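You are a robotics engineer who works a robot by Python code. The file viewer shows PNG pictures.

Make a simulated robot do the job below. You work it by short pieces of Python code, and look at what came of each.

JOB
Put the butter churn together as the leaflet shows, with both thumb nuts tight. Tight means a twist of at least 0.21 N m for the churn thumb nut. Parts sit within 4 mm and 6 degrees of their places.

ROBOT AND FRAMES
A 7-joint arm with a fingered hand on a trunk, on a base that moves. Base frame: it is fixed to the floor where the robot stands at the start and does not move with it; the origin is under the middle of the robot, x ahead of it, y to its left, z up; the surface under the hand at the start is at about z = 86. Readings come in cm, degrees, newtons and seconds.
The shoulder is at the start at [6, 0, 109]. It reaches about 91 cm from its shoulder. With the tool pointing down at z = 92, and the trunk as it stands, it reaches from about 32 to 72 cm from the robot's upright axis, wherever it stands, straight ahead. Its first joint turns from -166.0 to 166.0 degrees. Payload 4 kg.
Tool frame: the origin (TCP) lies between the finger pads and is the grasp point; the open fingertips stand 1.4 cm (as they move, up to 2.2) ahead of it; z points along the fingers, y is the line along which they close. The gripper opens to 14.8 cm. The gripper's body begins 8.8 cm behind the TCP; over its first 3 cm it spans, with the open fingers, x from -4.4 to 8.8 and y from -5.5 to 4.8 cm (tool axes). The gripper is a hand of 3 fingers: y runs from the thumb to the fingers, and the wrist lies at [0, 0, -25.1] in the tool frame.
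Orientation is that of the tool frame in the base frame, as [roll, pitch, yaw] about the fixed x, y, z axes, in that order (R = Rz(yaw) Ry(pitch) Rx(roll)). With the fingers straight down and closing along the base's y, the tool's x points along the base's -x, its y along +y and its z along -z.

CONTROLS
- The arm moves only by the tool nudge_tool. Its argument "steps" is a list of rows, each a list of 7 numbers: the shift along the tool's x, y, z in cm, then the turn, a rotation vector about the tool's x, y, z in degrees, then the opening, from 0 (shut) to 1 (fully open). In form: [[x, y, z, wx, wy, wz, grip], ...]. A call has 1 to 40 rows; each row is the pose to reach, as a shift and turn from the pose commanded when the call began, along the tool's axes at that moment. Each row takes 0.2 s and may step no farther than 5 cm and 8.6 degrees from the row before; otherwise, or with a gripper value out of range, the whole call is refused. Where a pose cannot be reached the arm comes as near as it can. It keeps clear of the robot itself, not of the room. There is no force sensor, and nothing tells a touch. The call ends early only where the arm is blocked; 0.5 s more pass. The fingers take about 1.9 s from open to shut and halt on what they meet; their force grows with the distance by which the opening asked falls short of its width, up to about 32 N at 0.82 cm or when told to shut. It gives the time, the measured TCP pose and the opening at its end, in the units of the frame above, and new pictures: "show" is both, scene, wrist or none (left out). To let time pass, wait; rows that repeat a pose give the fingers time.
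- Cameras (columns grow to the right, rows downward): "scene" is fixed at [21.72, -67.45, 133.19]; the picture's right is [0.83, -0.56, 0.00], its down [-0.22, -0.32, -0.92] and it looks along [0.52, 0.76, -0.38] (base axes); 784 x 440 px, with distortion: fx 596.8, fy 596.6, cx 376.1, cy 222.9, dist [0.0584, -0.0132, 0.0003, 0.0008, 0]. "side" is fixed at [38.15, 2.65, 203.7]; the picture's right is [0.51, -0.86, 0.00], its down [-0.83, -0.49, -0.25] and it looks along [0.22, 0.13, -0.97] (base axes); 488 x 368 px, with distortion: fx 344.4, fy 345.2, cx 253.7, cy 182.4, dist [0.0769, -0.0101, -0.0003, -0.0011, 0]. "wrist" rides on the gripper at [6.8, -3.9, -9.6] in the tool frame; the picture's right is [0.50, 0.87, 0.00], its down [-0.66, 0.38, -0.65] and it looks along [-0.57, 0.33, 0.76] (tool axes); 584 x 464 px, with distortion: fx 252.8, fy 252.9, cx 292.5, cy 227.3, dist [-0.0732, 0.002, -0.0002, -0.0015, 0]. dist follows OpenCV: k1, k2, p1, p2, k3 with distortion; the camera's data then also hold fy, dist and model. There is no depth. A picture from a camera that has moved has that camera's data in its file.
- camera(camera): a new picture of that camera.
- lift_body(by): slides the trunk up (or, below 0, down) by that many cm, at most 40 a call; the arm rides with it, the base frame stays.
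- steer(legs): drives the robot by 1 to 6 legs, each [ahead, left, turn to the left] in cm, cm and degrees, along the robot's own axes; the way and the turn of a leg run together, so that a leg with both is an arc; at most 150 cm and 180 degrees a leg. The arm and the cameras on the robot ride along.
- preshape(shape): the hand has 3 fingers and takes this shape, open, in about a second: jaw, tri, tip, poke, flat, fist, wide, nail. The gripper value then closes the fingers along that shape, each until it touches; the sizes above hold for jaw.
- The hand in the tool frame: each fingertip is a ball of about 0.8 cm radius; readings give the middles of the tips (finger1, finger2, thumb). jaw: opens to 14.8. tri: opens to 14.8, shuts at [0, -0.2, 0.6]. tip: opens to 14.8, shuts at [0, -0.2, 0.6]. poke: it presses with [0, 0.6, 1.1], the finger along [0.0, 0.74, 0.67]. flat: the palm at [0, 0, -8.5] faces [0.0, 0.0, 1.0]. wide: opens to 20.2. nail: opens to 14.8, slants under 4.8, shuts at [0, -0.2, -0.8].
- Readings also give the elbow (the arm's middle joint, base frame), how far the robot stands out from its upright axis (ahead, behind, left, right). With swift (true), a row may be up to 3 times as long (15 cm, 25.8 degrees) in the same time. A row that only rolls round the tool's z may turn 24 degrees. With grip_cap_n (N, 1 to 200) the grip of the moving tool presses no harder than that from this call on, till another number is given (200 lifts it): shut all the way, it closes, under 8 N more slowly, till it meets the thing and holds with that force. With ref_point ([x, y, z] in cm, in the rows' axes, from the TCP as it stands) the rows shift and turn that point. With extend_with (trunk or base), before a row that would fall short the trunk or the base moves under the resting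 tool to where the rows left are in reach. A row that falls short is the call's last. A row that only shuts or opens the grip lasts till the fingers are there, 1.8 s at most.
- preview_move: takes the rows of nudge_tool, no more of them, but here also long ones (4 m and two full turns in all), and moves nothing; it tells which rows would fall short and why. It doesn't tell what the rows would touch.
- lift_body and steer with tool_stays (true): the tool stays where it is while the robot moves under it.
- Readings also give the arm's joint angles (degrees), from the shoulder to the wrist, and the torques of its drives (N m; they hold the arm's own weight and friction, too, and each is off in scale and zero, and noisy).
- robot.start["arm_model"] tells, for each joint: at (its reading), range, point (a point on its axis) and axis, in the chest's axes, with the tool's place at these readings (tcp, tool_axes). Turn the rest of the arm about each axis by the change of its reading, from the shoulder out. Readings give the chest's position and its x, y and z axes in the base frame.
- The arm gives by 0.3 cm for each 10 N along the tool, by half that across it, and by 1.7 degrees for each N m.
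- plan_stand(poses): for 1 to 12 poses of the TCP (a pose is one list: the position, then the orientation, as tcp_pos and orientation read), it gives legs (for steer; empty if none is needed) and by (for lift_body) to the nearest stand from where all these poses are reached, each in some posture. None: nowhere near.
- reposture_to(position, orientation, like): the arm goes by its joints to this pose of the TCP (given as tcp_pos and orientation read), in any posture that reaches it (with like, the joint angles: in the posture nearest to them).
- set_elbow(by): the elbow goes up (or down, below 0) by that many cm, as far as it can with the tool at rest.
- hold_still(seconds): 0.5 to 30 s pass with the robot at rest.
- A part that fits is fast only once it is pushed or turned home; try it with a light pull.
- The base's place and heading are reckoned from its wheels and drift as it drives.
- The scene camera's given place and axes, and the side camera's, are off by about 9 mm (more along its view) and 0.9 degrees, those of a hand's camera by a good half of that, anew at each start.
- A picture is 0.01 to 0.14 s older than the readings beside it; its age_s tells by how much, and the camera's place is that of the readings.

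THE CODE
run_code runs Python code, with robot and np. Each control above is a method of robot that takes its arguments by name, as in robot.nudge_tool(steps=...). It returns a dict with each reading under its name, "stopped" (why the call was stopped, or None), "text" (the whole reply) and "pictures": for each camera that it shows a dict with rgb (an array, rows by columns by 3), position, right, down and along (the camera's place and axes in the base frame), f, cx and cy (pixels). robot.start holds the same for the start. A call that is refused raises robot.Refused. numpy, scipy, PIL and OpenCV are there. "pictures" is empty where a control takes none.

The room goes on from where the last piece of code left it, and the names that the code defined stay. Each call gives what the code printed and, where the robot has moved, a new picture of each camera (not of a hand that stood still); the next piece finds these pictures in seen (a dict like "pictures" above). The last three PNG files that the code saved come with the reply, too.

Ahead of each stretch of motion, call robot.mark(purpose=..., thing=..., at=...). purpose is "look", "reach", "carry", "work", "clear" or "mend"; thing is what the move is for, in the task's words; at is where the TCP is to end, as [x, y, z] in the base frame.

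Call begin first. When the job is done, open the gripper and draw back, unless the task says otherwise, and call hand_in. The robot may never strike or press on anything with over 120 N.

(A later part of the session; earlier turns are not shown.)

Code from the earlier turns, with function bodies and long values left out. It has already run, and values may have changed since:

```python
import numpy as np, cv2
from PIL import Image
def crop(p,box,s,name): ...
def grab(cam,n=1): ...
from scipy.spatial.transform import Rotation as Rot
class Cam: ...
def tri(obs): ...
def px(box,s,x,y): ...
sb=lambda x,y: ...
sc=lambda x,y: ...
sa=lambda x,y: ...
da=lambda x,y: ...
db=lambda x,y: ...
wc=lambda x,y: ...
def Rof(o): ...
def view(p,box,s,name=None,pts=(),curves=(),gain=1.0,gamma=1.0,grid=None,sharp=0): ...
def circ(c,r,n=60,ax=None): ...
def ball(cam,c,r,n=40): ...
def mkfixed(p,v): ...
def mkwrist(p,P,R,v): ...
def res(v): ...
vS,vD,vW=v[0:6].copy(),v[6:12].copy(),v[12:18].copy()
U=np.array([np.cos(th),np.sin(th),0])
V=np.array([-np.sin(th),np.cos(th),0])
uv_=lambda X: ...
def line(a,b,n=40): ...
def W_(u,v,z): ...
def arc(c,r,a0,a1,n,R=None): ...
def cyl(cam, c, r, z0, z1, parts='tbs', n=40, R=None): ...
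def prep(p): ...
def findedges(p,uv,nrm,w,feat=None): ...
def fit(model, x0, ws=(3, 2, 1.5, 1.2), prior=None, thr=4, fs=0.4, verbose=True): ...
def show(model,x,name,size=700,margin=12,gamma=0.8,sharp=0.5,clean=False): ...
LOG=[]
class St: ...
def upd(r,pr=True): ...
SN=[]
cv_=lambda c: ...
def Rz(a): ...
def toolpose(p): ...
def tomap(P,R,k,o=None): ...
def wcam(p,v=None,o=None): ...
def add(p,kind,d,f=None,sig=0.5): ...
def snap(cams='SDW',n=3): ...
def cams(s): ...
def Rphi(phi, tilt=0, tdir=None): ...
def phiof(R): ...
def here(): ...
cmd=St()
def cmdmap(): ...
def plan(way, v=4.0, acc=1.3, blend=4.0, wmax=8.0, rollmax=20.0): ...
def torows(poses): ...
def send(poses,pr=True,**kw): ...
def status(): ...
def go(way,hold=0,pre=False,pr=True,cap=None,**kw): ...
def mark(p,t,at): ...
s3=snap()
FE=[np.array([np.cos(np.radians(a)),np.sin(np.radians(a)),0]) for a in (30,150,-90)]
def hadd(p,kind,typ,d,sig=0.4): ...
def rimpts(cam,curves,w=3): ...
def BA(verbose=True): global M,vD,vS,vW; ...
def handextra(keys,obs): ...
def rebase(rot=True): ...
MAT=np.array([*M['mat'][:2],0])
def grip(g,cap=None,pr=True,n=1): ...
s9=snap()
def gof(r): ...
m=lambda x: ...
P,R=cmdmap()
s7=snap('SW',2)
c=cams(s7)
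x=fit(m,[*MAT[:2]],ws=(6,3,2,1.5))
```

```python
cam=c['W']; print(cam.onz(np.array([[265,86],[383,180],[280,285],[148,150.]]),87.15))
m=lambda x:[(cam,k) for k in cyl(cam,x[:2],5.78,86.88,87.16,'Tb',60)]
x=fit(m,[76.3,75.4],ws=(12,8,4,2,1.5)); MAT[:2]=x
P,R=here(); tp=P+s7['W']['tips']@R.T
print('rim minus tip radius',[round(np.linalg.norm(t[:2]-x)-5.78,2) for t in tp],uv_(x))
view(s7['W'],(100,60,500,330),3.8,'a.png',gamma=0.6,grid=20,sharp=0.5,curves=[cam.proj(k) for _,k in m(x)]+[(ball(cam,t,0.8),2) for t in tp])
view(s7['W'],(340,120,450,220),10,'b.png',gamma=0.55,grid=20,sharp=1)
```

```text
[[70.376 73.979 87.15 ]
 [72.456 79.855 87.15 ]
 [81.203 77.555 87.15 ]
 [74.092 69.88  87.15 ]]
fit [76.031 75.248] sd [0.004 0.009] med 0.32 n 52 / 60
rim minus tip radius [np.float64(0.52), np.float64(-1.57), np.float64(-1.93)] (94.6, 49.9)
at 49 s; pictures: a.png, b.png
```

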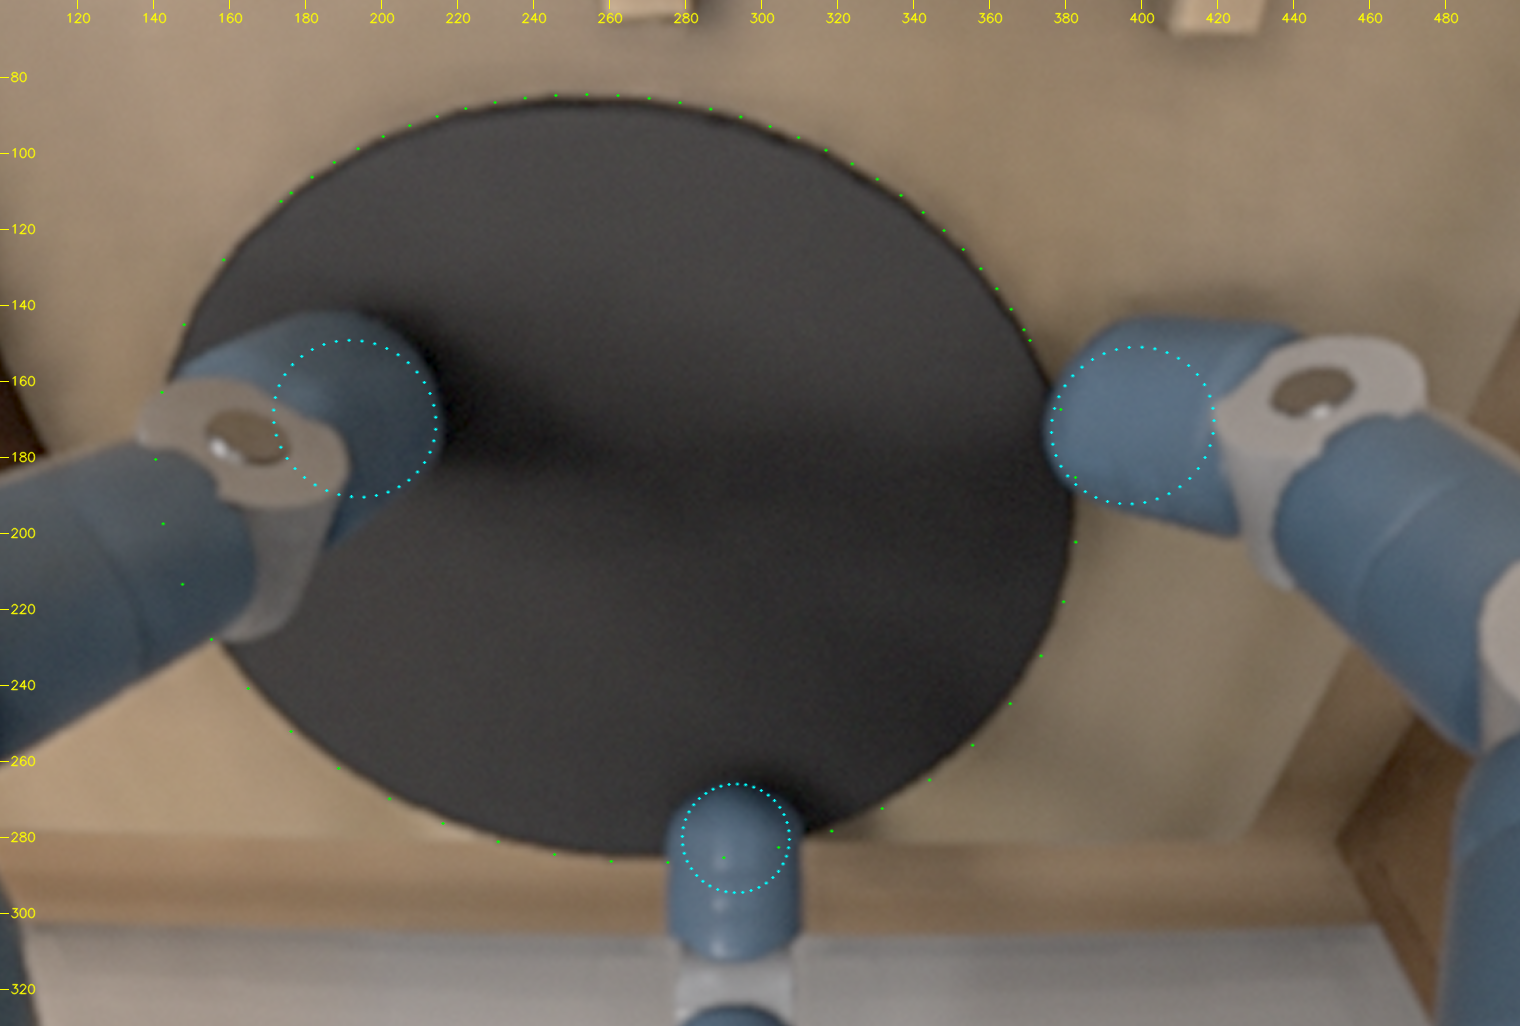

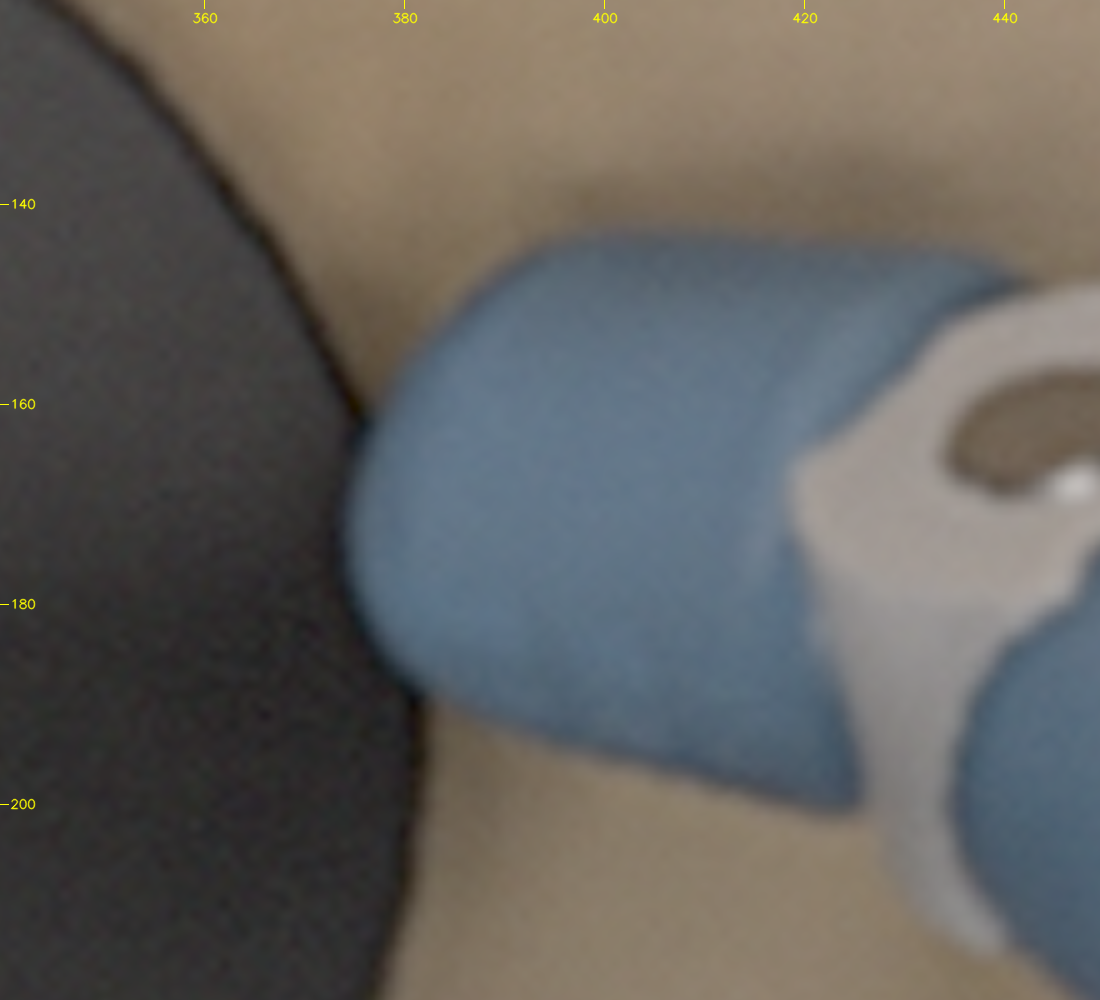

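```python
def tcam(p):
    # hand camera in an upright copy of the tool frame: x along the view azimuth, z up, origin at the TCP
    return mkwrist(p,np.zeros(3),Rphi(0),vW)
def matrel(p,x0=None,verbose=False):
    cam=tcam(p); g=prep(p)
    if x0 is None:
        dark=(g.max(2)<48)&(np.abs(g[...,2]-g[...,0])<9); n,lab,stt,cen=cv2.connectedComponentsWithStats(dark.astype(np.uint8)); k=1+np.argmax(stt[1:,4])
        z=87.16-p['P2'][2]; ys,xs=np.where(lab==k); Q=cam.onz(np.c_[xs,ys].astype(float)[::7],z); x0=[*((Q.min(0)+Q.max(0))/2)[:2],z]
    p['mask']=cv2.dilate(((g[...,2]-g[...,0])>10).astype(np.uint8),np.ones((9,9)))>0
    mm=lambda x:[(cam,k) for k in cyl(cam,x[:2],5.78,x[2]-0.28,x[2],'Tb',120)]
    x=fit(mm,x0,ws=(10,6,3,2,1.5),verbose=verbose); p.pop('mask'); return x
for s_ in SN[3:]:
    p=s_['W']; x=matrel(p); print(p['clock'],p['shape'],np.round(x,2),'z read',round(p['P'][2],2),round(p['P2'][2],2),'top',round(x[2]+(p['P'][2]+p['P2'][2])/2,2),'r',np.round(np.linalg.norm(p['tips'][:,:2],axis=1),2))
```

```text
10.2 nail [-0.18  0.54 -6.41] z read 93.62 93.63 top 87.22 r [7.57 7.55 7.57]
11.7 nail [128.14 -83.19   4.57] z read 88.26 88.31 top 92.86 r [7.13 7.1  7.23]
12.1 nail [ 372.5  -248.09   -4.12] z read 88.22 88.13 top 84.06 r [7.04 7.02 7.05]
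14.1 nail [-0.03 -0.07 -3.83] z read 91.03 90.97 top 87.17 r [4.77 5.17 5.59]
14.1 nail [-0.03 -0.07 -3.8 ] z read 91.03 90.97 top 87.2 r [4.77 5.17 5.59]
21.4 nail [ 29.19 -17.32   7.35] z read 88.31 88.19 top 95.6 r [6.62 6.46 6.53]
22.7 nail [ 0.09 -0.25 -1.88] z read 88.95 88.88 top 87.04 r [5.35 5.64 5.69]
32.3 jaw [ 0.   -0.28 -3.03] z read 90.0 90.21 top 87.07 r [6.28 6.4  6.65]
34.6 jaw [ 43.1  -27.93   5.5 ] z read 88.35 88.36 top 93.85 r [5.87 6.02 6.11]
39.4 jaw [ 58.46 -36.45   6.21] z read 88.44 88.45 top 94.65 r [5.82 5.85 5.75]
40.6 jaw [ 42.26 -26.88   5.79] z read 88.46 88.47 top 94.25 r [5.42 5.72 5.59]
42.8 nail [ 0.23 -0.76 -2.23] z read 89.34 89.35 top 87.12 r [8.25 8.15 8.21]
46.7 nail [ 38.1  -24.08   6.18] z read 88.59 88.51 top 94.72 r [5.9  5.83 5.83]
49.1 nail [ 3.76 -0.39  7.87] z read 88.68 88.65 top 96.53 r [4.64 4.56 4.64]
at 49 s; pictures: none, as the robot has not moved
```

```python
for s_ in SN[4:]:
    p=s_['W']; z=87.15-p['P2'][2]
    x0=[0,0,z] if p['clock']<49 else [0.6,-1.55,z]
    if p['clock']==42.8: x0=[0.2,-0.7,z]
    x=matrel(p,x0); print(p['clock'],p['shape'],np.round(x,2),'z read',round(p['P'][2],2),round(p['P2'][2],2),'top',round(x[2]+(p['P'][2]+p['P2'][2])/2,2),'r',np.round(np.linalg.norm(p['tips'][:,:2],axis=1),2))
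```

```text
11.7 nail [ 0.02 -0.13 -1.12] z read 88.26 88.31 top 87.17 r [7.13 7.1  7.23]
12.1 nail [ 0.01 -0.11 -1.04] z read 88.22 88.13 top 87.13 r [7.04 7.02 7.05]
14.1 nail [-0.03 -0.07 -3.83] z read 91.03 90.97 top 87.17 r [4.77 5.17 5.59]
14.1 nail [-0.03 -0.07 -3.8 ] z read 91.03 90.97 top 87.2 r [4.77 5.17 5.59]
21.4 nail [-0.01 -0.13 -1.02] z read 88.31 88.19 top 87.23 r [6.62 6.46 6.53]
22.7 nail [-0.03 -0.26 -1.8 ] z read 88.95 88.88 top 87.11 r [5.35 5.64 5.69]
32.3 jaw [ 0.   -0.28 -3.03] z read 90.0 90.21 top 87.07 r [6.28 6.4  6.65]
34.6 jaw [ 0.   -0.03 -1.25] z read 88.35 88.36 top 87.11 r [5.87 6.02 6.11]
39.4 jaw [ 0.04 -0.25 -1.4 ] z read 88.44 88.45 top 87.04 r [5.82 5.85 5.75]
40.6 jaw [ 0.05 -0.29 -1.42] z read 88.46 88.47 top 87.05 r [5.42 5.72 5.59]
42.8 nail [ 0.23 -0.76 -2.23] z read 89.34 89.35 top 87.12 r [8.25 8.15 8.21]
46.7 nail [ 0.03 -0.11 -1.48] z read 88.59 88.51 top 87.07 r [5.9  5.83 5.83]
49.1 nail [ 0.65 -1.55 -1.58] z read 88.68 88.65 top 87.09 r [4.64 4.56 4.64]
at 49 s; pictures: none, as the robot has not moved
```

```python
def rel2map(x,R=None):
    R=cmdmap()[1] if R is None else R
    return R@Rphi(0).T@np.array(x,float)
mark('mend','rubber mat',MAT+[0,0,88.5])
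P,R=cmdmap(); d=rel2map([0.65,-1.55,0])
go([dict(P=P+[0,0,0.75],b=0.2),dict(P=P+d+[0,0,0.75],g=gof(5.88),v=1),dict(P=P+d+[0,0,0.35],v=0.4)],hold=1,cap=200)
s7=snap('W',2); x=matrel(s7['W'],[0,0,-1.85],True)
```

```text
t 50.2 map [76.02 75.32 88.95] phi 17.1 meas-cmd [-0.1   0.06  0.06] [0.12 0.08 0.21] w 9.94 g 0.686 
  q [-0.6, 72.9, 16.9, 36.9, -17.0, 71.7, -49.1] tq [-0.36, -21.42, 1.2, -6.23, -0.05, -0.09, 0.01] chest z 114.27 
  tips [[5.16, 2.9, 0.58], [-4.96, 2.86, 0.66], [0.03, -5.88, 0.62]]
fit [ 0.026 -0.075 -1.798] sd [0.002 0.005 0.007] med 0.16 n 109 / 120
at 50 s; pictures: scene, wrist, side
```

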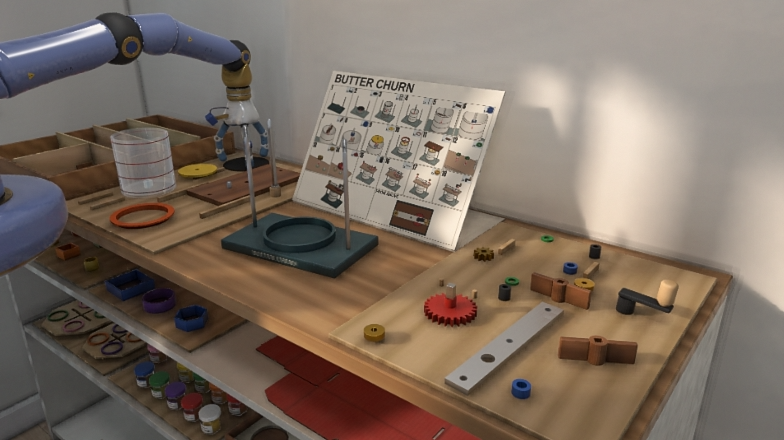

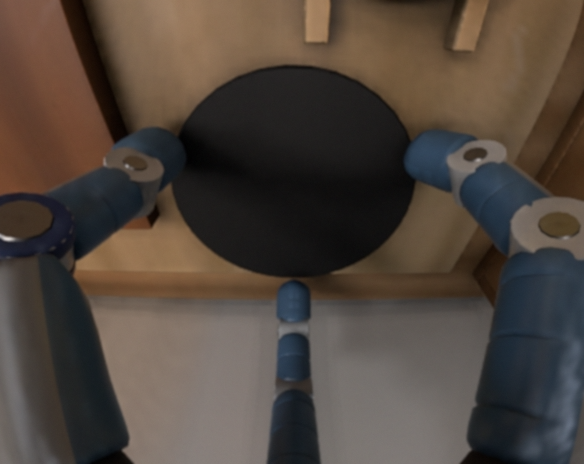

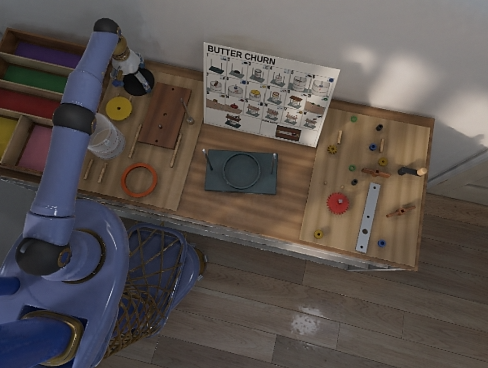

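```python
P,R=cmdmap(); d=rel2map([x[0],x[1],x[2]+1.36])
go([dict(P=P+d,v=0.3)],hold=1)
s7=snap('W',2); x=matrel(s7['W'],[0,0,-1.4],True)
if x[2]>-1.45 and np.hypot(*x[:2])<0.15:
    grip(0,8,n=4)
    s7=snap('SW',2); x=matrel(s7['W'],[0,0,-1.4],True)
    view(s7['S'],(200,120,290,190),12,'b.png',gamma=0.7,grid=10)
```

```text
t 51.7 map [76.15 75.27 88.46] phi 17.1 meas-cmd [-0.01  0.07  0.01] [ 0.1  -0.02  0.21] w 10.1 g 0.686 
  q [-0.5, 73.3, 16.8, 36.9, -17.0, 71.3, -49.2] tq [-0.07, -19.01, 1.2, -5.85, -0.08, 0.16, -0.05] chest z 114.27 
  tips [[5.09, 3.0, 0.59], [-5.11, 3.04, 0.42], [0.03, -5.88, 0.62]]
fit [ 0.002  0.038 -1.37 ] sd [0.002 0.004 0.007] med 0.15 n 107 / 120
t 53.0 map [76.15 75.27 88.49] phi 17.1 meas-cmd [-0.01  0.07  0.04] [ 0.1  -0.02  0.21] w 9.53 g 0.000 
  q [-0.5, 73.3, 16.9, 36.9, -17.0, 71.3, -49.2] tq [-0.24, -18.62, 0.95, -5.71, -0.14, 0.24, -0.03] chest z 114.27 
  tips [[4.92, 2.82, 0.55], [-4.99, 2.9, 0.58], [-0.04, -5.35, 0.62]]
fit [ 0.007  0.049 -1.395] sd [0.002 0.004 0.008] med 0.15 n 105 / 120
at 53 s; pictures: scene, wrist, side, b.png
```

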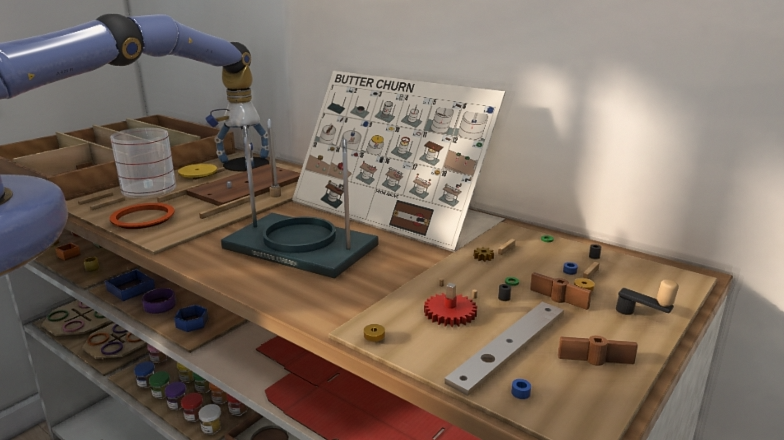

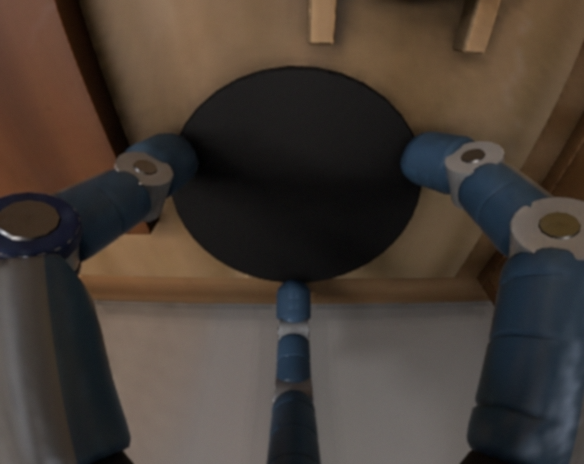

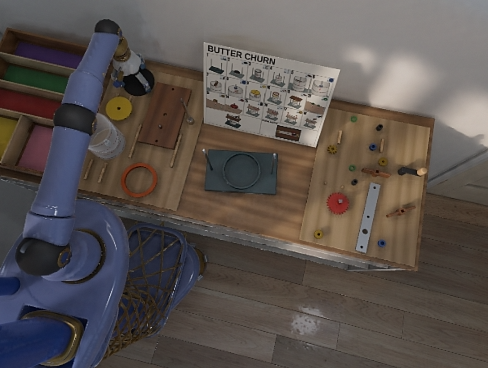

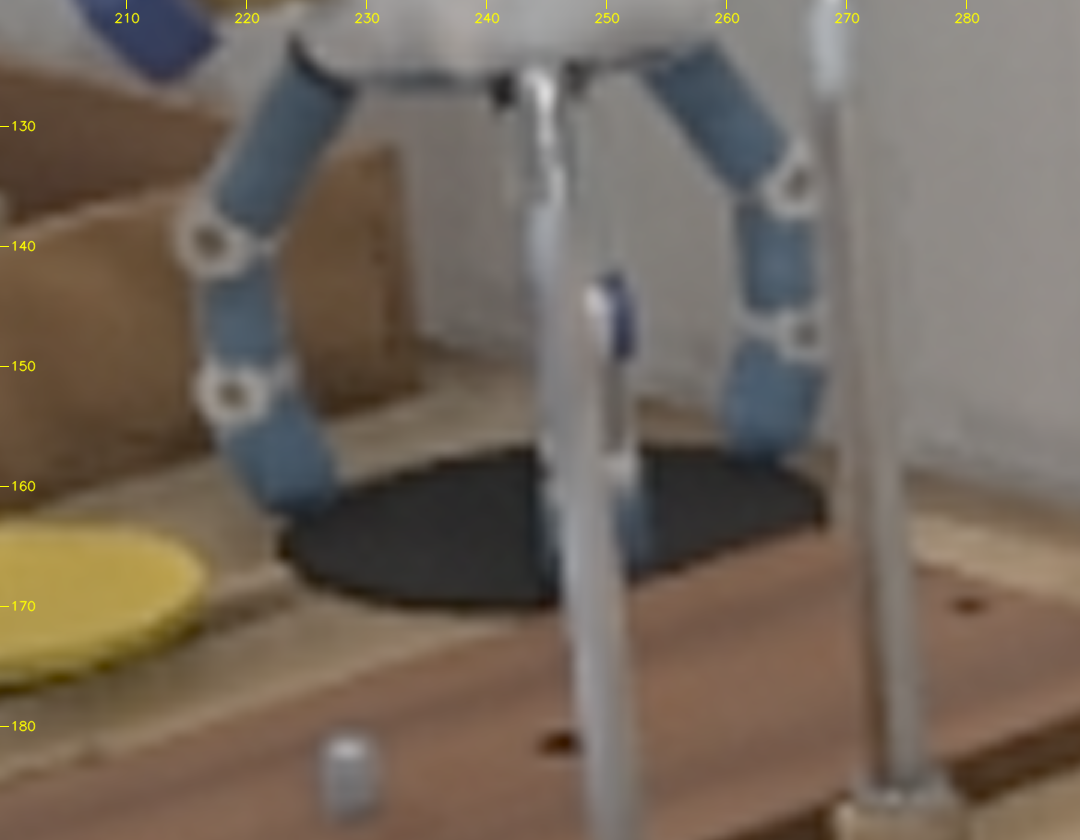

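```python
P,R=cmdmap()
send([(P+[0,0,dz],R,0) for dz in (0.04,0.08,0.11,0.11,0.11)])
s7=snap('SW',2); x=matrel(s7['W'],[0,0,-1.4],True)
view(s7['S'],(200,120,290,190),12,'b.png',gamma=0.7,grid=10)
```

```text
t 54.1 map [76.2  75.4  88.54] phi 17.0 meas-cmd [ 0.04  0.2  -0.02] [ 0.2  -0.04  0.11] w 8.82 g 0.000 
  q [-0.5, 73.1, 16.9, 37.2, -17.0, 71.1, -49.1] tq [0.75, -18.6, 0.45, -5.16, -0.39, 0.46, -0.02] chest z 114.27 
  tips [[4.85, 2.63, 0.63], [-4.97, 2.78, 0.58], [-0.04, -4.89, 0.51]]
fit [-0.044 -0.12  -1.536] sd [0.002 0.005 0.008] med 0.17 n 103 / 120
at 54 s; pictures: scene, wrist, side, b.png
```

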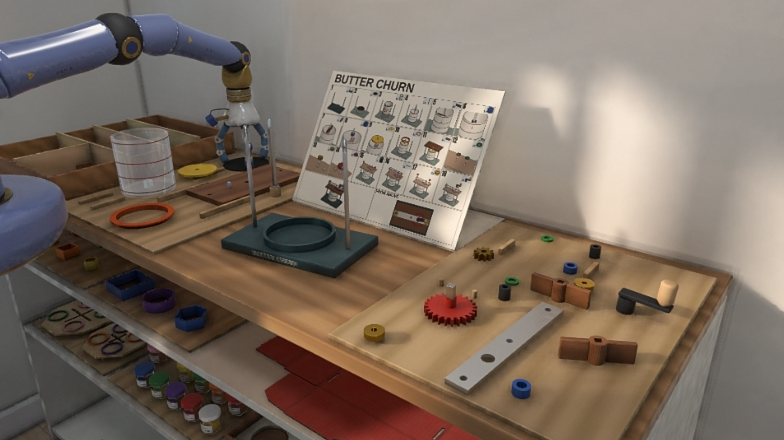

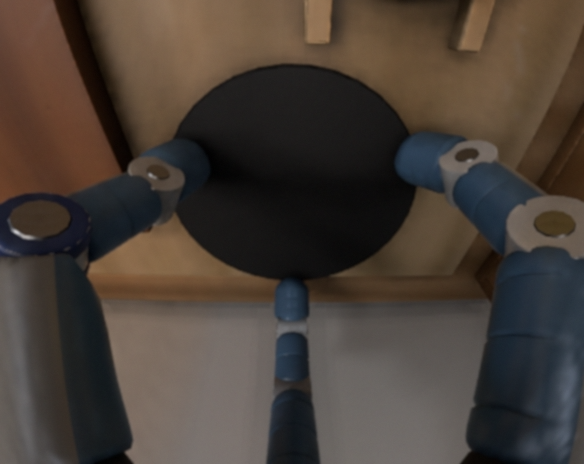

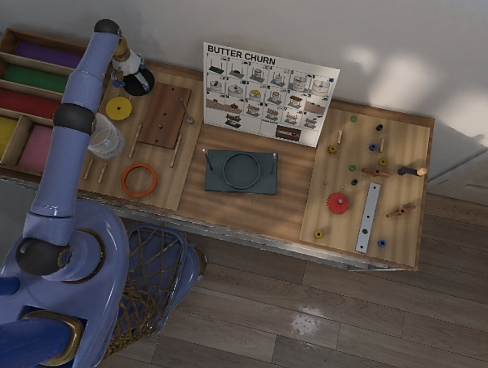

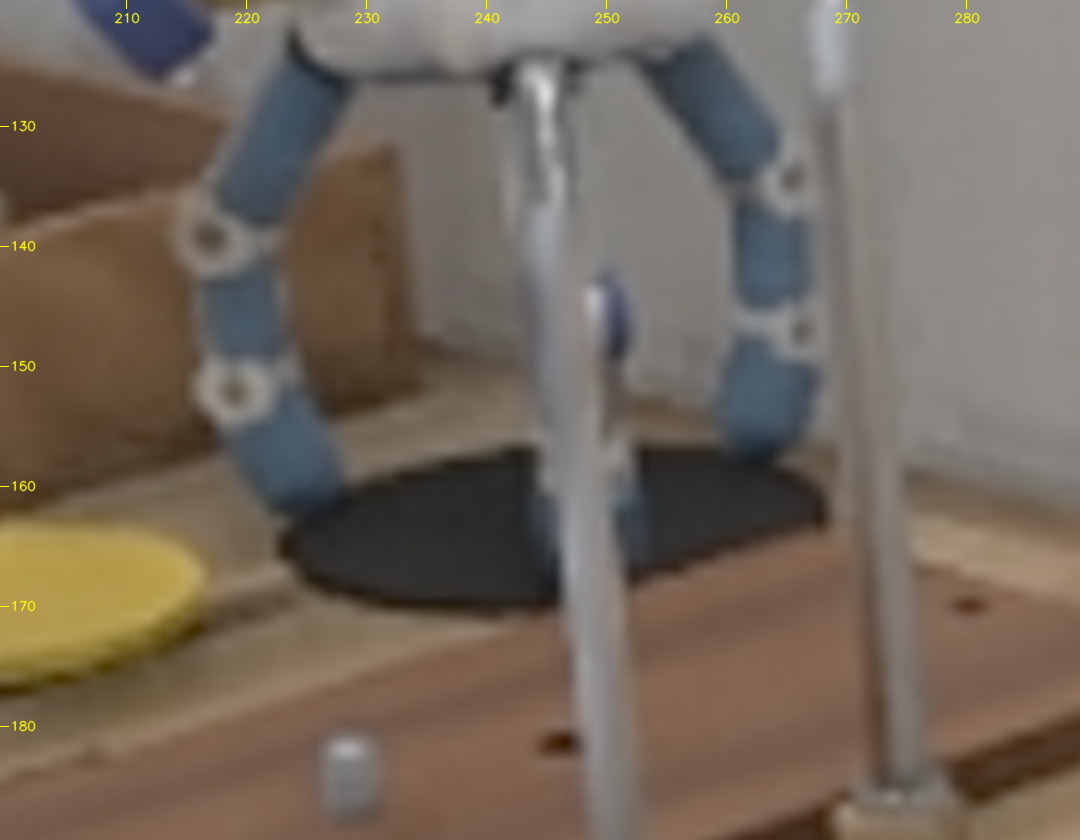

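```python
def matrel5(p,x0,verbose=False):
    cam=tcam(p); g=prep(p)
    p['mask']=cv2.dilate(((g[...,2]-g[...,0])>10).astype(np.uint8),np.ones((9,9)))>0
    def mm(x):
        R=Rot.from_rotvec(np.radians([x[3],x[4],0])).as_matrix()
        return [(cam,k) for k in cyl(cam,x[:3],5.78,-0.36,0,'Tb',200,R)]
    x=fit(mm,list(x0)+[0,0],ws=(3,2,1.5),verbose=verbose); p.pop('mask'); return x
for s_ in SN[3:]:
    p=s_['W']; z=87.15-p['P2'][2]
    x0=[0,0,z]
    if p['clock']==49.1: x0=[0.6,-1.55,z]
    if p['clock']==42.8: x0=[0.2,-0.7,z]
    if p['clock']==10.2: x0=[-0.2,0.5,z]
    x=matrel5(p,matrel(p,x0)); Rr=tomap(p['P2'],p['R2'],2)[1]@Rphi(0).T; n=Rr.T@[0,0,1]
    print(p['clock'],np.round(x,2),np.round(fit.sd[3:],2),'reading tilt',np.round(np.degrees([-n[1],n[0]]),2))
print([ (l['clock'],l['joint torques']) for l in LOG[-8:]])
```

```text
10.2 [-0.17  0.54 -6.39 -0.09  0.49] [0.16 0.17] reading tilt [-0.07  0.1 ]
11.7 [ 0.03 -0.12 -1.1  -0.04  0.23] [0.1 0.1] reading tilt [ 0.04 -0.07]
12.1 [ 0.02 -0.1  -1.03 -0.18  0.22] [0.09 0.1 ] reading tilt [-0.11 -0.08]
14.1 [-0.03 -0.06 -3.78 -0.09  0.59] [0.15 0.17] reading tilt [-0.08 -0.09]
14.1 [-0.02 -0.06 -3.81 -0.21  0.78] [0.2 0.5] reading tilt [-0.08 -0.09]
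21.4 [-0.   -0.12 -1.02 -0.11 -0.05] [0.09 0.11] reading tilt [-0.02 -0.34]
22.7 [-0.03 -0.25 -1.79 -0.06  0.23] [0.11 0.15] reading tilt [-0.01 -0.15]
32.3 [ 0.01 -0.27 -3.02 -0.1   0.21] [0.12 0.11] reading tilt [ 0.09 -0.08]
34.6 [ 0.   -0.03 -1.23 -0.28  0.24] [0.09 0.12] reading tilt [-0.18 -0.01]
39.4 [ 0.05 -0.25 -1.39 -0.03  0.27] [0.09 0.14] reading tilt [0.12 0.06]
40.6 [ 0.05 -0.29 -1.4  -0.18  0.37] [0.1  0.15] reading tilt [0.06 0.01]
42.8 [ 0.23 -0.76 -2.22 -0.08  0.24] [0.1  0.11] reading tilt [ 0.05 -0.05]
46.7 [ 0.04 -0.1  -1.47 -0.07  0.2 ] [0.1  0.14] reading tilt [ 0.02 -0.11]
49.1 [ 0.65 -1.54 -1.53 -0.07  0.71] [0.1  0.14] reading tilt [0.07 0.15]
50.2 [ 0.03 -0.07 -1.79 -0.13  0.24] [0.1  0.13] reading tilt [-0.02 -0.11]
51.7 [ 0.01  0.04 -1.36 -0.08  0.26] [0.09 0.13] reading tilt [-0.04 -0.13]
53.0 [ 0.01  0.05 -1.38 -0.13  0.32] [0.1  0.13] reading tilt [-0.06 -0.11]
54.1 [-0.04 -0.12 -1.51 -0.21  0.39] [0.1  0.16] reading tilt [-0.14  0.05]
[(42.8, [-0.32, -20.7, 1.52, -6.4, 0.0, -0.02, -0.03]), (45.8, [-0.47, -20.61, 1.37, -6.73, -0.05, 0.05, 0.02]), (46.7, [-0.26, -20.92, 1.42, -6.37, -0.01, -0.09, -0.02]), (49.1, [-0.06, -19.44, 1.26, -5.56, -0.04, -0.31, -0.01]), (50.2, [-0.36, -21.42, 1.2, -6.23, -0.05, -0.09, 0.01]), (51.7, [-0.07, -19.01, 1.2, -5.85, -0.08, 0.16, -0.05]), (53.0, [-0.24, -18.62, 0.95, -5.71, -0.14, 0.24, -0.03]), (54.1, [0.75, -18.6, 0.45, -5.16, -0.39, 0.46, -0.02])]
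at 54 s; pictures: none, as the robot has not moved
```

```python
mark('mend','rubber mat',MAT+[0,0,88.45])
P,R=cmdmap()
send([(P+[0,0,0.3],R,gof(5.45)),(P+[0,0,0.5],R,gof(5.45))]+[(P+[0,0,0.5],R,gof(5.8))]*2+[(P+[0,0,0.4],R,gof(5.54))]*3,grip_cap_n=200)
s7=snap('W',2); x=matrel(s7['W'],[0,0,-1.9],True)
```

```text
t 56.2 map [76.14 75.17 88.83] phi 17.1 meas-cmd [-0.02 -0.03 -0.13] [-0.    0.    0.21] w 9.35 g 0.641 
  q [-0.6, 72.9, 16.8, 37.1, -17.0, 71.5, -49.1] tq [-0.17, -21.19, 1.36, -6.18, -0.01, -0.03, -0.03] chest z 114.27 
  tips [[4.76, 2.71, 0.57], [-4.77, 2.64, 0.63], [0.01, -5.47, 0.66]]
fit [ 0.015 -0.118 -1.739] sd [0.002 0.005 0.008] med 0.17 n 104 / 120
at 56 s; pictures: scene, wrist, side
```

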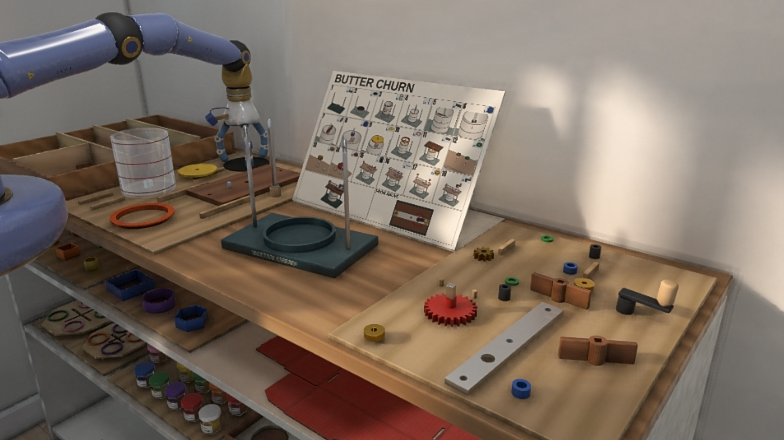

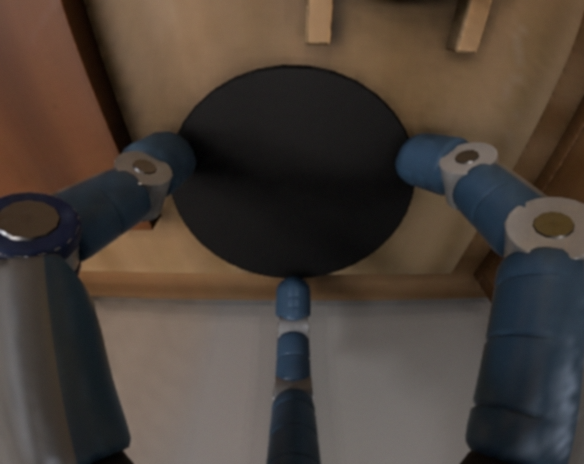

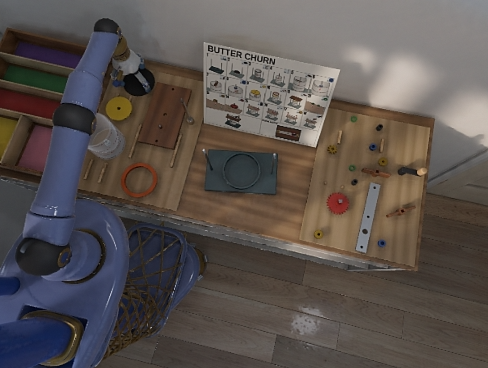

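```python
P,R=cmdmap(); d=rel2map([x[0],x[1]*0.85,0]); g=cmd.g
send([(P+d,R,g),(P+d+[0,0,-0.1],R,g),(P+d+[0,0,-0.25],R,g),(P+d+[0,0,-0.42],R,g),(P+d+[0,0,-0.42],R,g)])
s7=snap('W',2); x=matrel(s7['W'],[0,0,-1.4],True)
```

```text
t 57.3 map [76.29 75.04 88.67] phi 17.0 meas-cmd [ 0.08 -0.07  0.13] [ 0.27 -0.16  0.11] w 9.35 g 0.641 
  q [-0.4, 73.2, 16.9, 37.0, -16.9, 71.3, -49.3] tq [0.06, -18.5, 1.33, -4.87, -0.02, -0.09, -0.05] chest z 114.28 
  tips [[4.76, 2.71, 0.57], [-4.77, 2.64, 0.63], [0.01, -5.47, 0.66]]
fit [-0.005  0.015 -1.55 ] sd [0.002 0.005 0.008] med 0.16 n 104 / 120
at 57 s; pictures: scene, wrist, side
```

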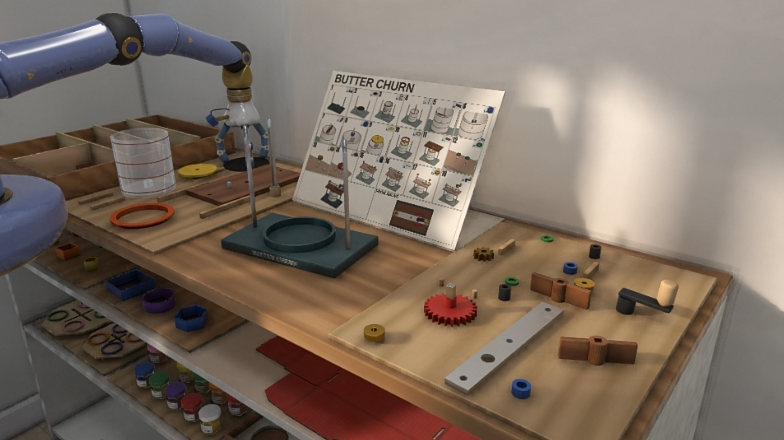

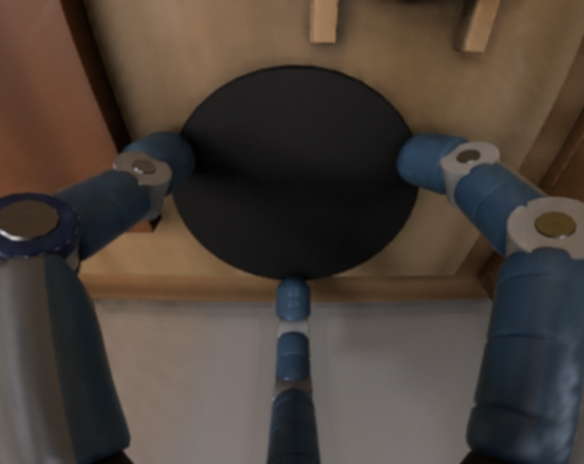

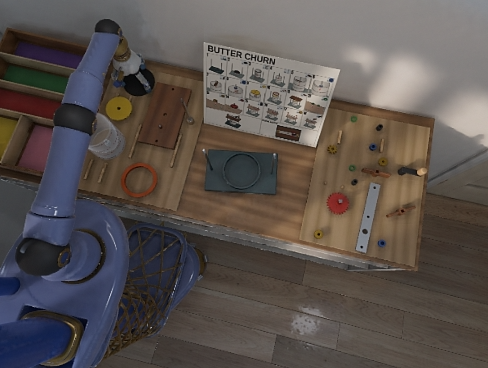

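```python
def topview(ps,z,u0,u1,v0,v1,s=40,name='a.png',marks=(),gamma=0.7):
    tiles=[]
    uu,vv=np.meshgrid(np.arange(u1,u0,-1/s),np.arange(v1,v0,-1/s),indexing='ij')
    X=uu[...,None]*U+vv[...,None]*V+[0,0,z]
    for cam in ps:
        q=cam.proj(X).astype(np.float32); im=cam.p.get('f32',cam.p['rgb']).astype(np.float32)
        t=cv2.remap(im,q[...,0],q[...,1],cv2.INTER_CUBIC); t[((X-cam.pos)@cam.R[2])<1]=0
        t=np.ascontiguousarray((255*np.clip(t/255,0,1)**gamma).astype(np.uint8))
        st_=1 if s>=25 else 5
        for u in range(int(np.ceil(u0/st_))*st_,int(u1)+1,st_):
            y=int((u1-u)*s); cv2.line(t,(0,y),(10,y),(255,255,0),1); cv2.putText(t,str(u),(12,y+4),0,0.4,(255,255,0),1,cv2.LINE_AA)
        for v in range(int(np.ceil(v0/st_))*st_,int(v1)+1,st_):
            x_=int((v1-v)*s); cv2.line(t,(x_,0),(x_,10),(255,255,0),1); cv2.putText(t,str(v),(x_-8,24),0,0.4,(255,255,0),1,cv2.LINE_AA)
        for Pm in marks:
            for a in np.atleast_2d(Pm): cv2.circle(t,(int((v1-a[:2]@V[:2])*s*16),int((u1-a[:2]@U[:2])*s*16)),20,(0,255,0),-1,cv2.LINE_AA,4)
        tiles.append(t)
    Image.fromarray(np.hstack(tiles)).save(name)
topview([wcam(s3['W']),wcam(s9['W'])],86.76,84,106,50,68,45,'a.png')
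topview([wcam(s3['W']),wcam(s9['W'])],86.15,84,106,50,68,45,'b.png')
```

```text
at 57 s; pictures: a.png, b.png
```

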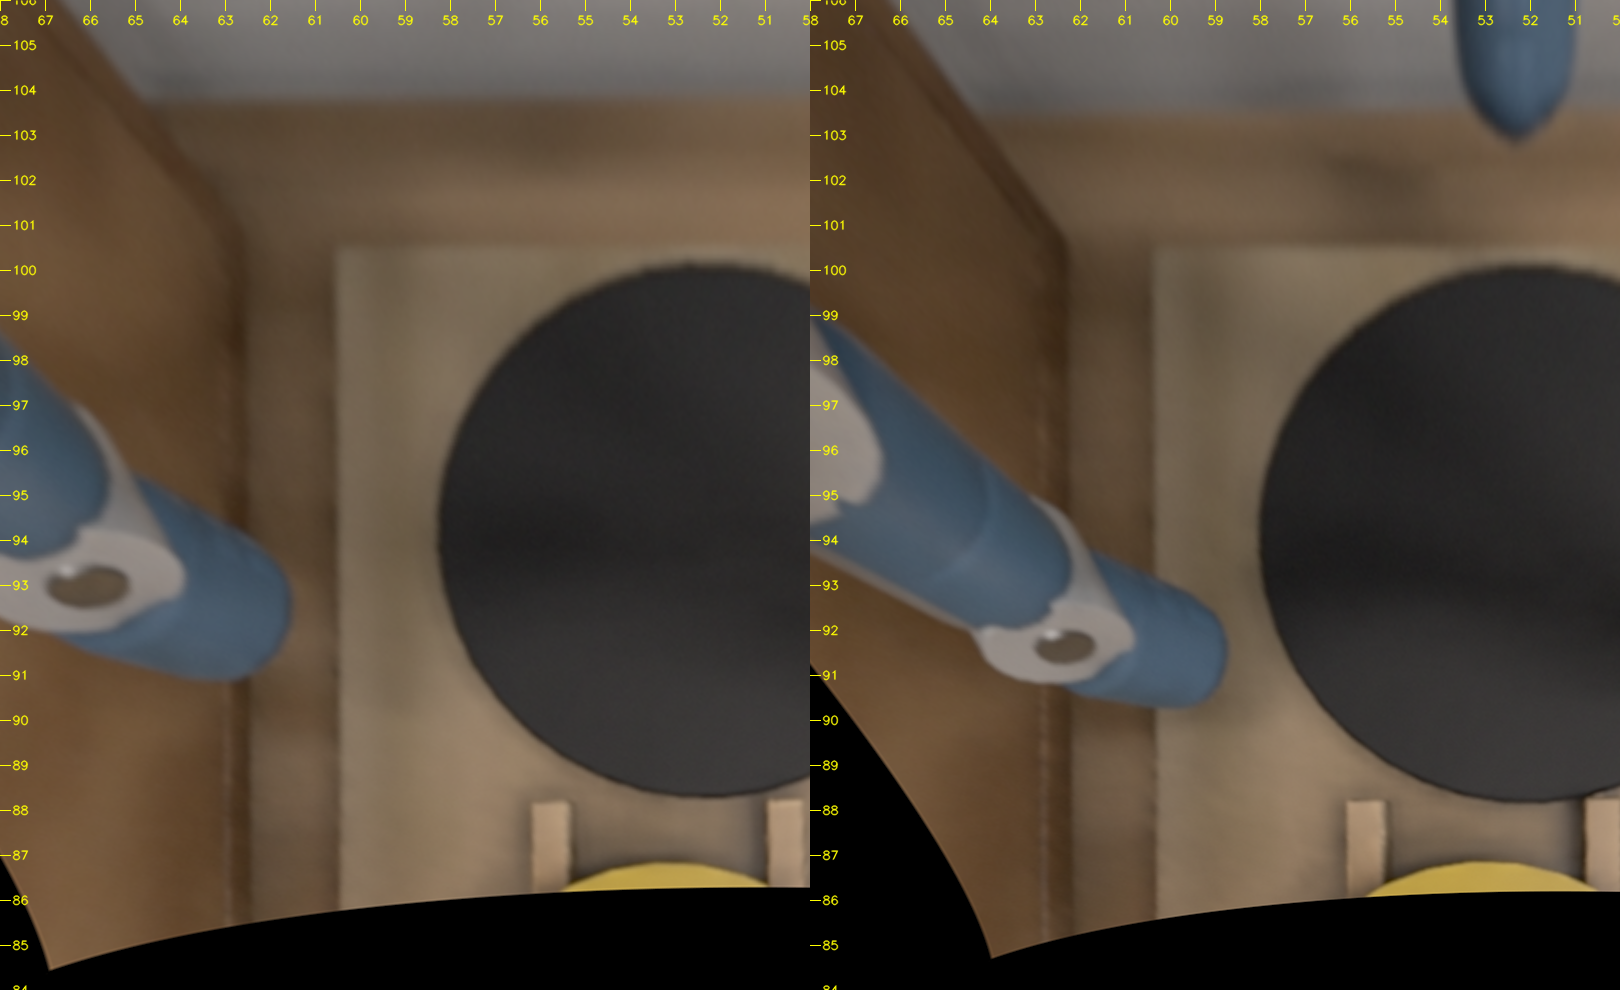

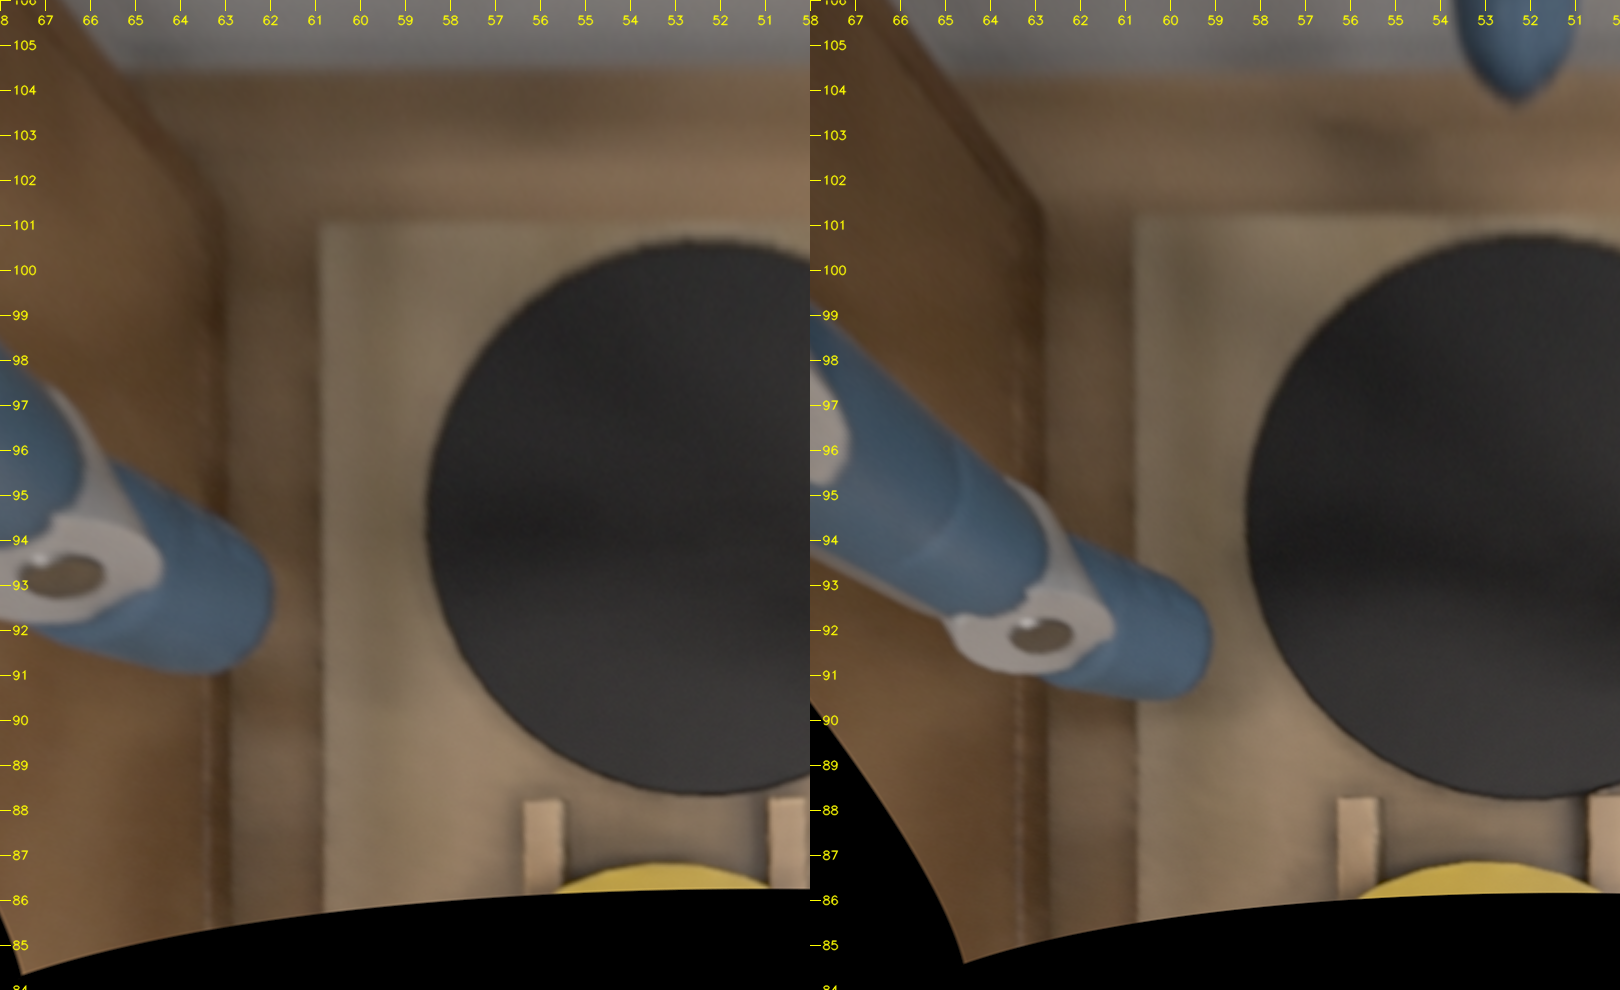

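```python
def tipsT(r,z=0.6): return np.array([e*r+[0,0,z] for e in FE])
def pose_by(ids,mid,r,phi,tilt=0,tdir=None):
    R=Rphi(phi,tilt,tdir); return dict(P=np.array(mid)-R@tipsT(r)[ids].mean(0),R=R)
def dirv(a): return np.array([np.cos(np.radians(a)),np.sin(np.radians(a)),0])
TA=16.9
P,R=cmdmap(); c0=P+rel2map([x[0],x[1],0]); c0[2]=0; print(uv_(c0))
cT=W_(96.85,56.35,0)
rc=6.68
endp=pose_by([0,2],cT+dirv(TA+210)*3.0+[0,0,87.76],rc,TA+30,7,TA+30)
way=[dict(P=c0+[0,0,89.1],b=0.1),dict(P=c0+[0,0,89.1],g=gof(rc),b=0.1),dict(P=c0+[0,0,88.36],v=0.4,b=0.1),
     dict(P=W_(95.0,52.6,88.36),R=Rphi(TA+12),v=0.9,b=1),dict(**endp,v=0.9)]
go(way,pre=True)
lam=-47; rg=7.95
gr=pose_by([0,1],cT+[0,0,87.1],rg,TA+lam+30,-3.5,TA+lam+90)
print(uv_(gr['P']),gr['P'],[ (uv_(gr['P']+gr['R']@t),round((gr['P']+gr['R']@t)[2],2)) for t in tipsT(rg)])
go([dict(P=gr['P']+[0,0,2],R=gr['R']),dict(**gr)],pre=True)
```

```text
(94.7, 49.7)
24 every row is in reach
fingertips at the last pose, as now bent (base frame): [[71.3, 84.8, 87.8], [80.5, 87.6, 88.8], [78.3, 78.4, 87.8]]
(94.0, 53.7) [74.315 78.67  87.942] [((92.2, 61.4), np.float64(87.1)), ((101.5, 51.3), np.float64(87.1)), ((88.1, 48.2), np.float64(87.83))]
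6 every row is in reach
fingertips at the last pose, as now bent (base frame): [[71.7, 84.7, 87.2], [80.0, 79.9, 87.2], [71.8, 75.2, 87.7]]
at 57 s; pictures: scene, wrist, side
```

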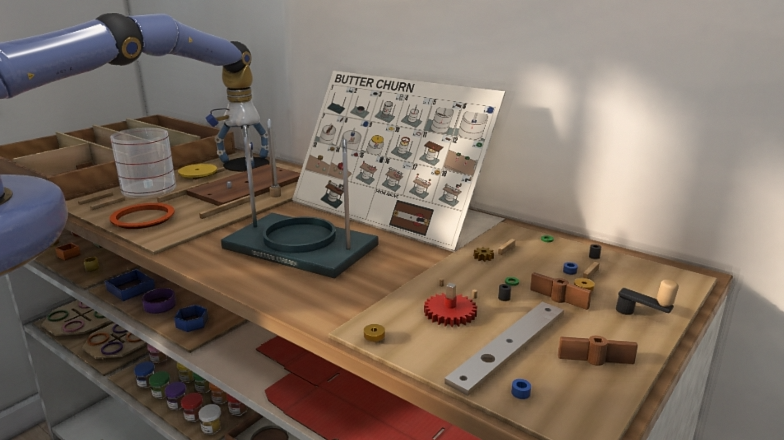

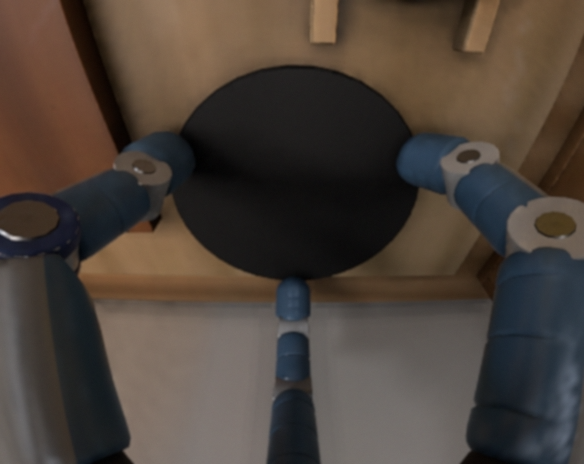

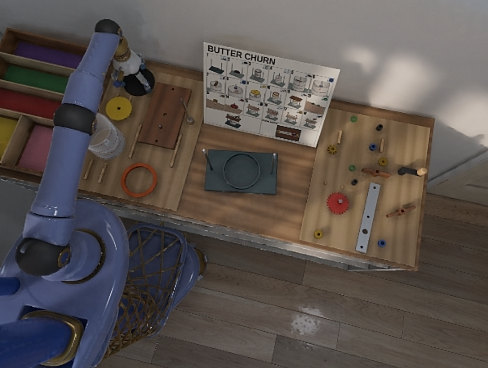

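```python
endp=pose_by([0,2],cT+dirv(TA+210)*2.72+[0,0,87.76],rc,TA+30,7,TA+30); way[-1]=dict(**endp,v=0.9)
mark('mend','rubber mat',endp['P'])
go(way)
s7=snap(); c=cams(s7); cam=c['W']
m=lambda x:[(cam,k) for k in cyl(cam,x[:2],5.78,86.76,87.12,'Tb',100)]
x=fit(m,cT[:2],ws=(12,8,4,2,1.5)); print(uv_(x))
P,R=here(); tp=P+s7['W']['tips']@R.T
topview([cam],86.76,86,106,46,66,45,'a.png',marks=[circ([*x,0],5.78)]+[circ(t,0.8,16) for t in tp])
```

```text
t 63.4 map [76.42 82.43 88.65] phi 46.8 meas-cmd [-0.22 -0.02 -0.11] [-0.25  0.09 -0.12] w 11.77 g 0.795 
  q [-4.9, 76.5, 21.4, 31.0, -19.9, 68.0, -74.5] tq [-0.47, -21.29, 1.78, -6.03, 0.15, -0.32, -0.02] chest z 114.27 
  tips [[5.83, 3.23, 0.59], [-5.81, 3.31, 0.64], [-0.03, -6.67, 0.59]]
fit [76.356 82.014] sd [0.006 0.006] med 0.45 n 93 / 100
(96.9, 56.3)
at 63 s; pictures: scene, wrist, side, a.png
```

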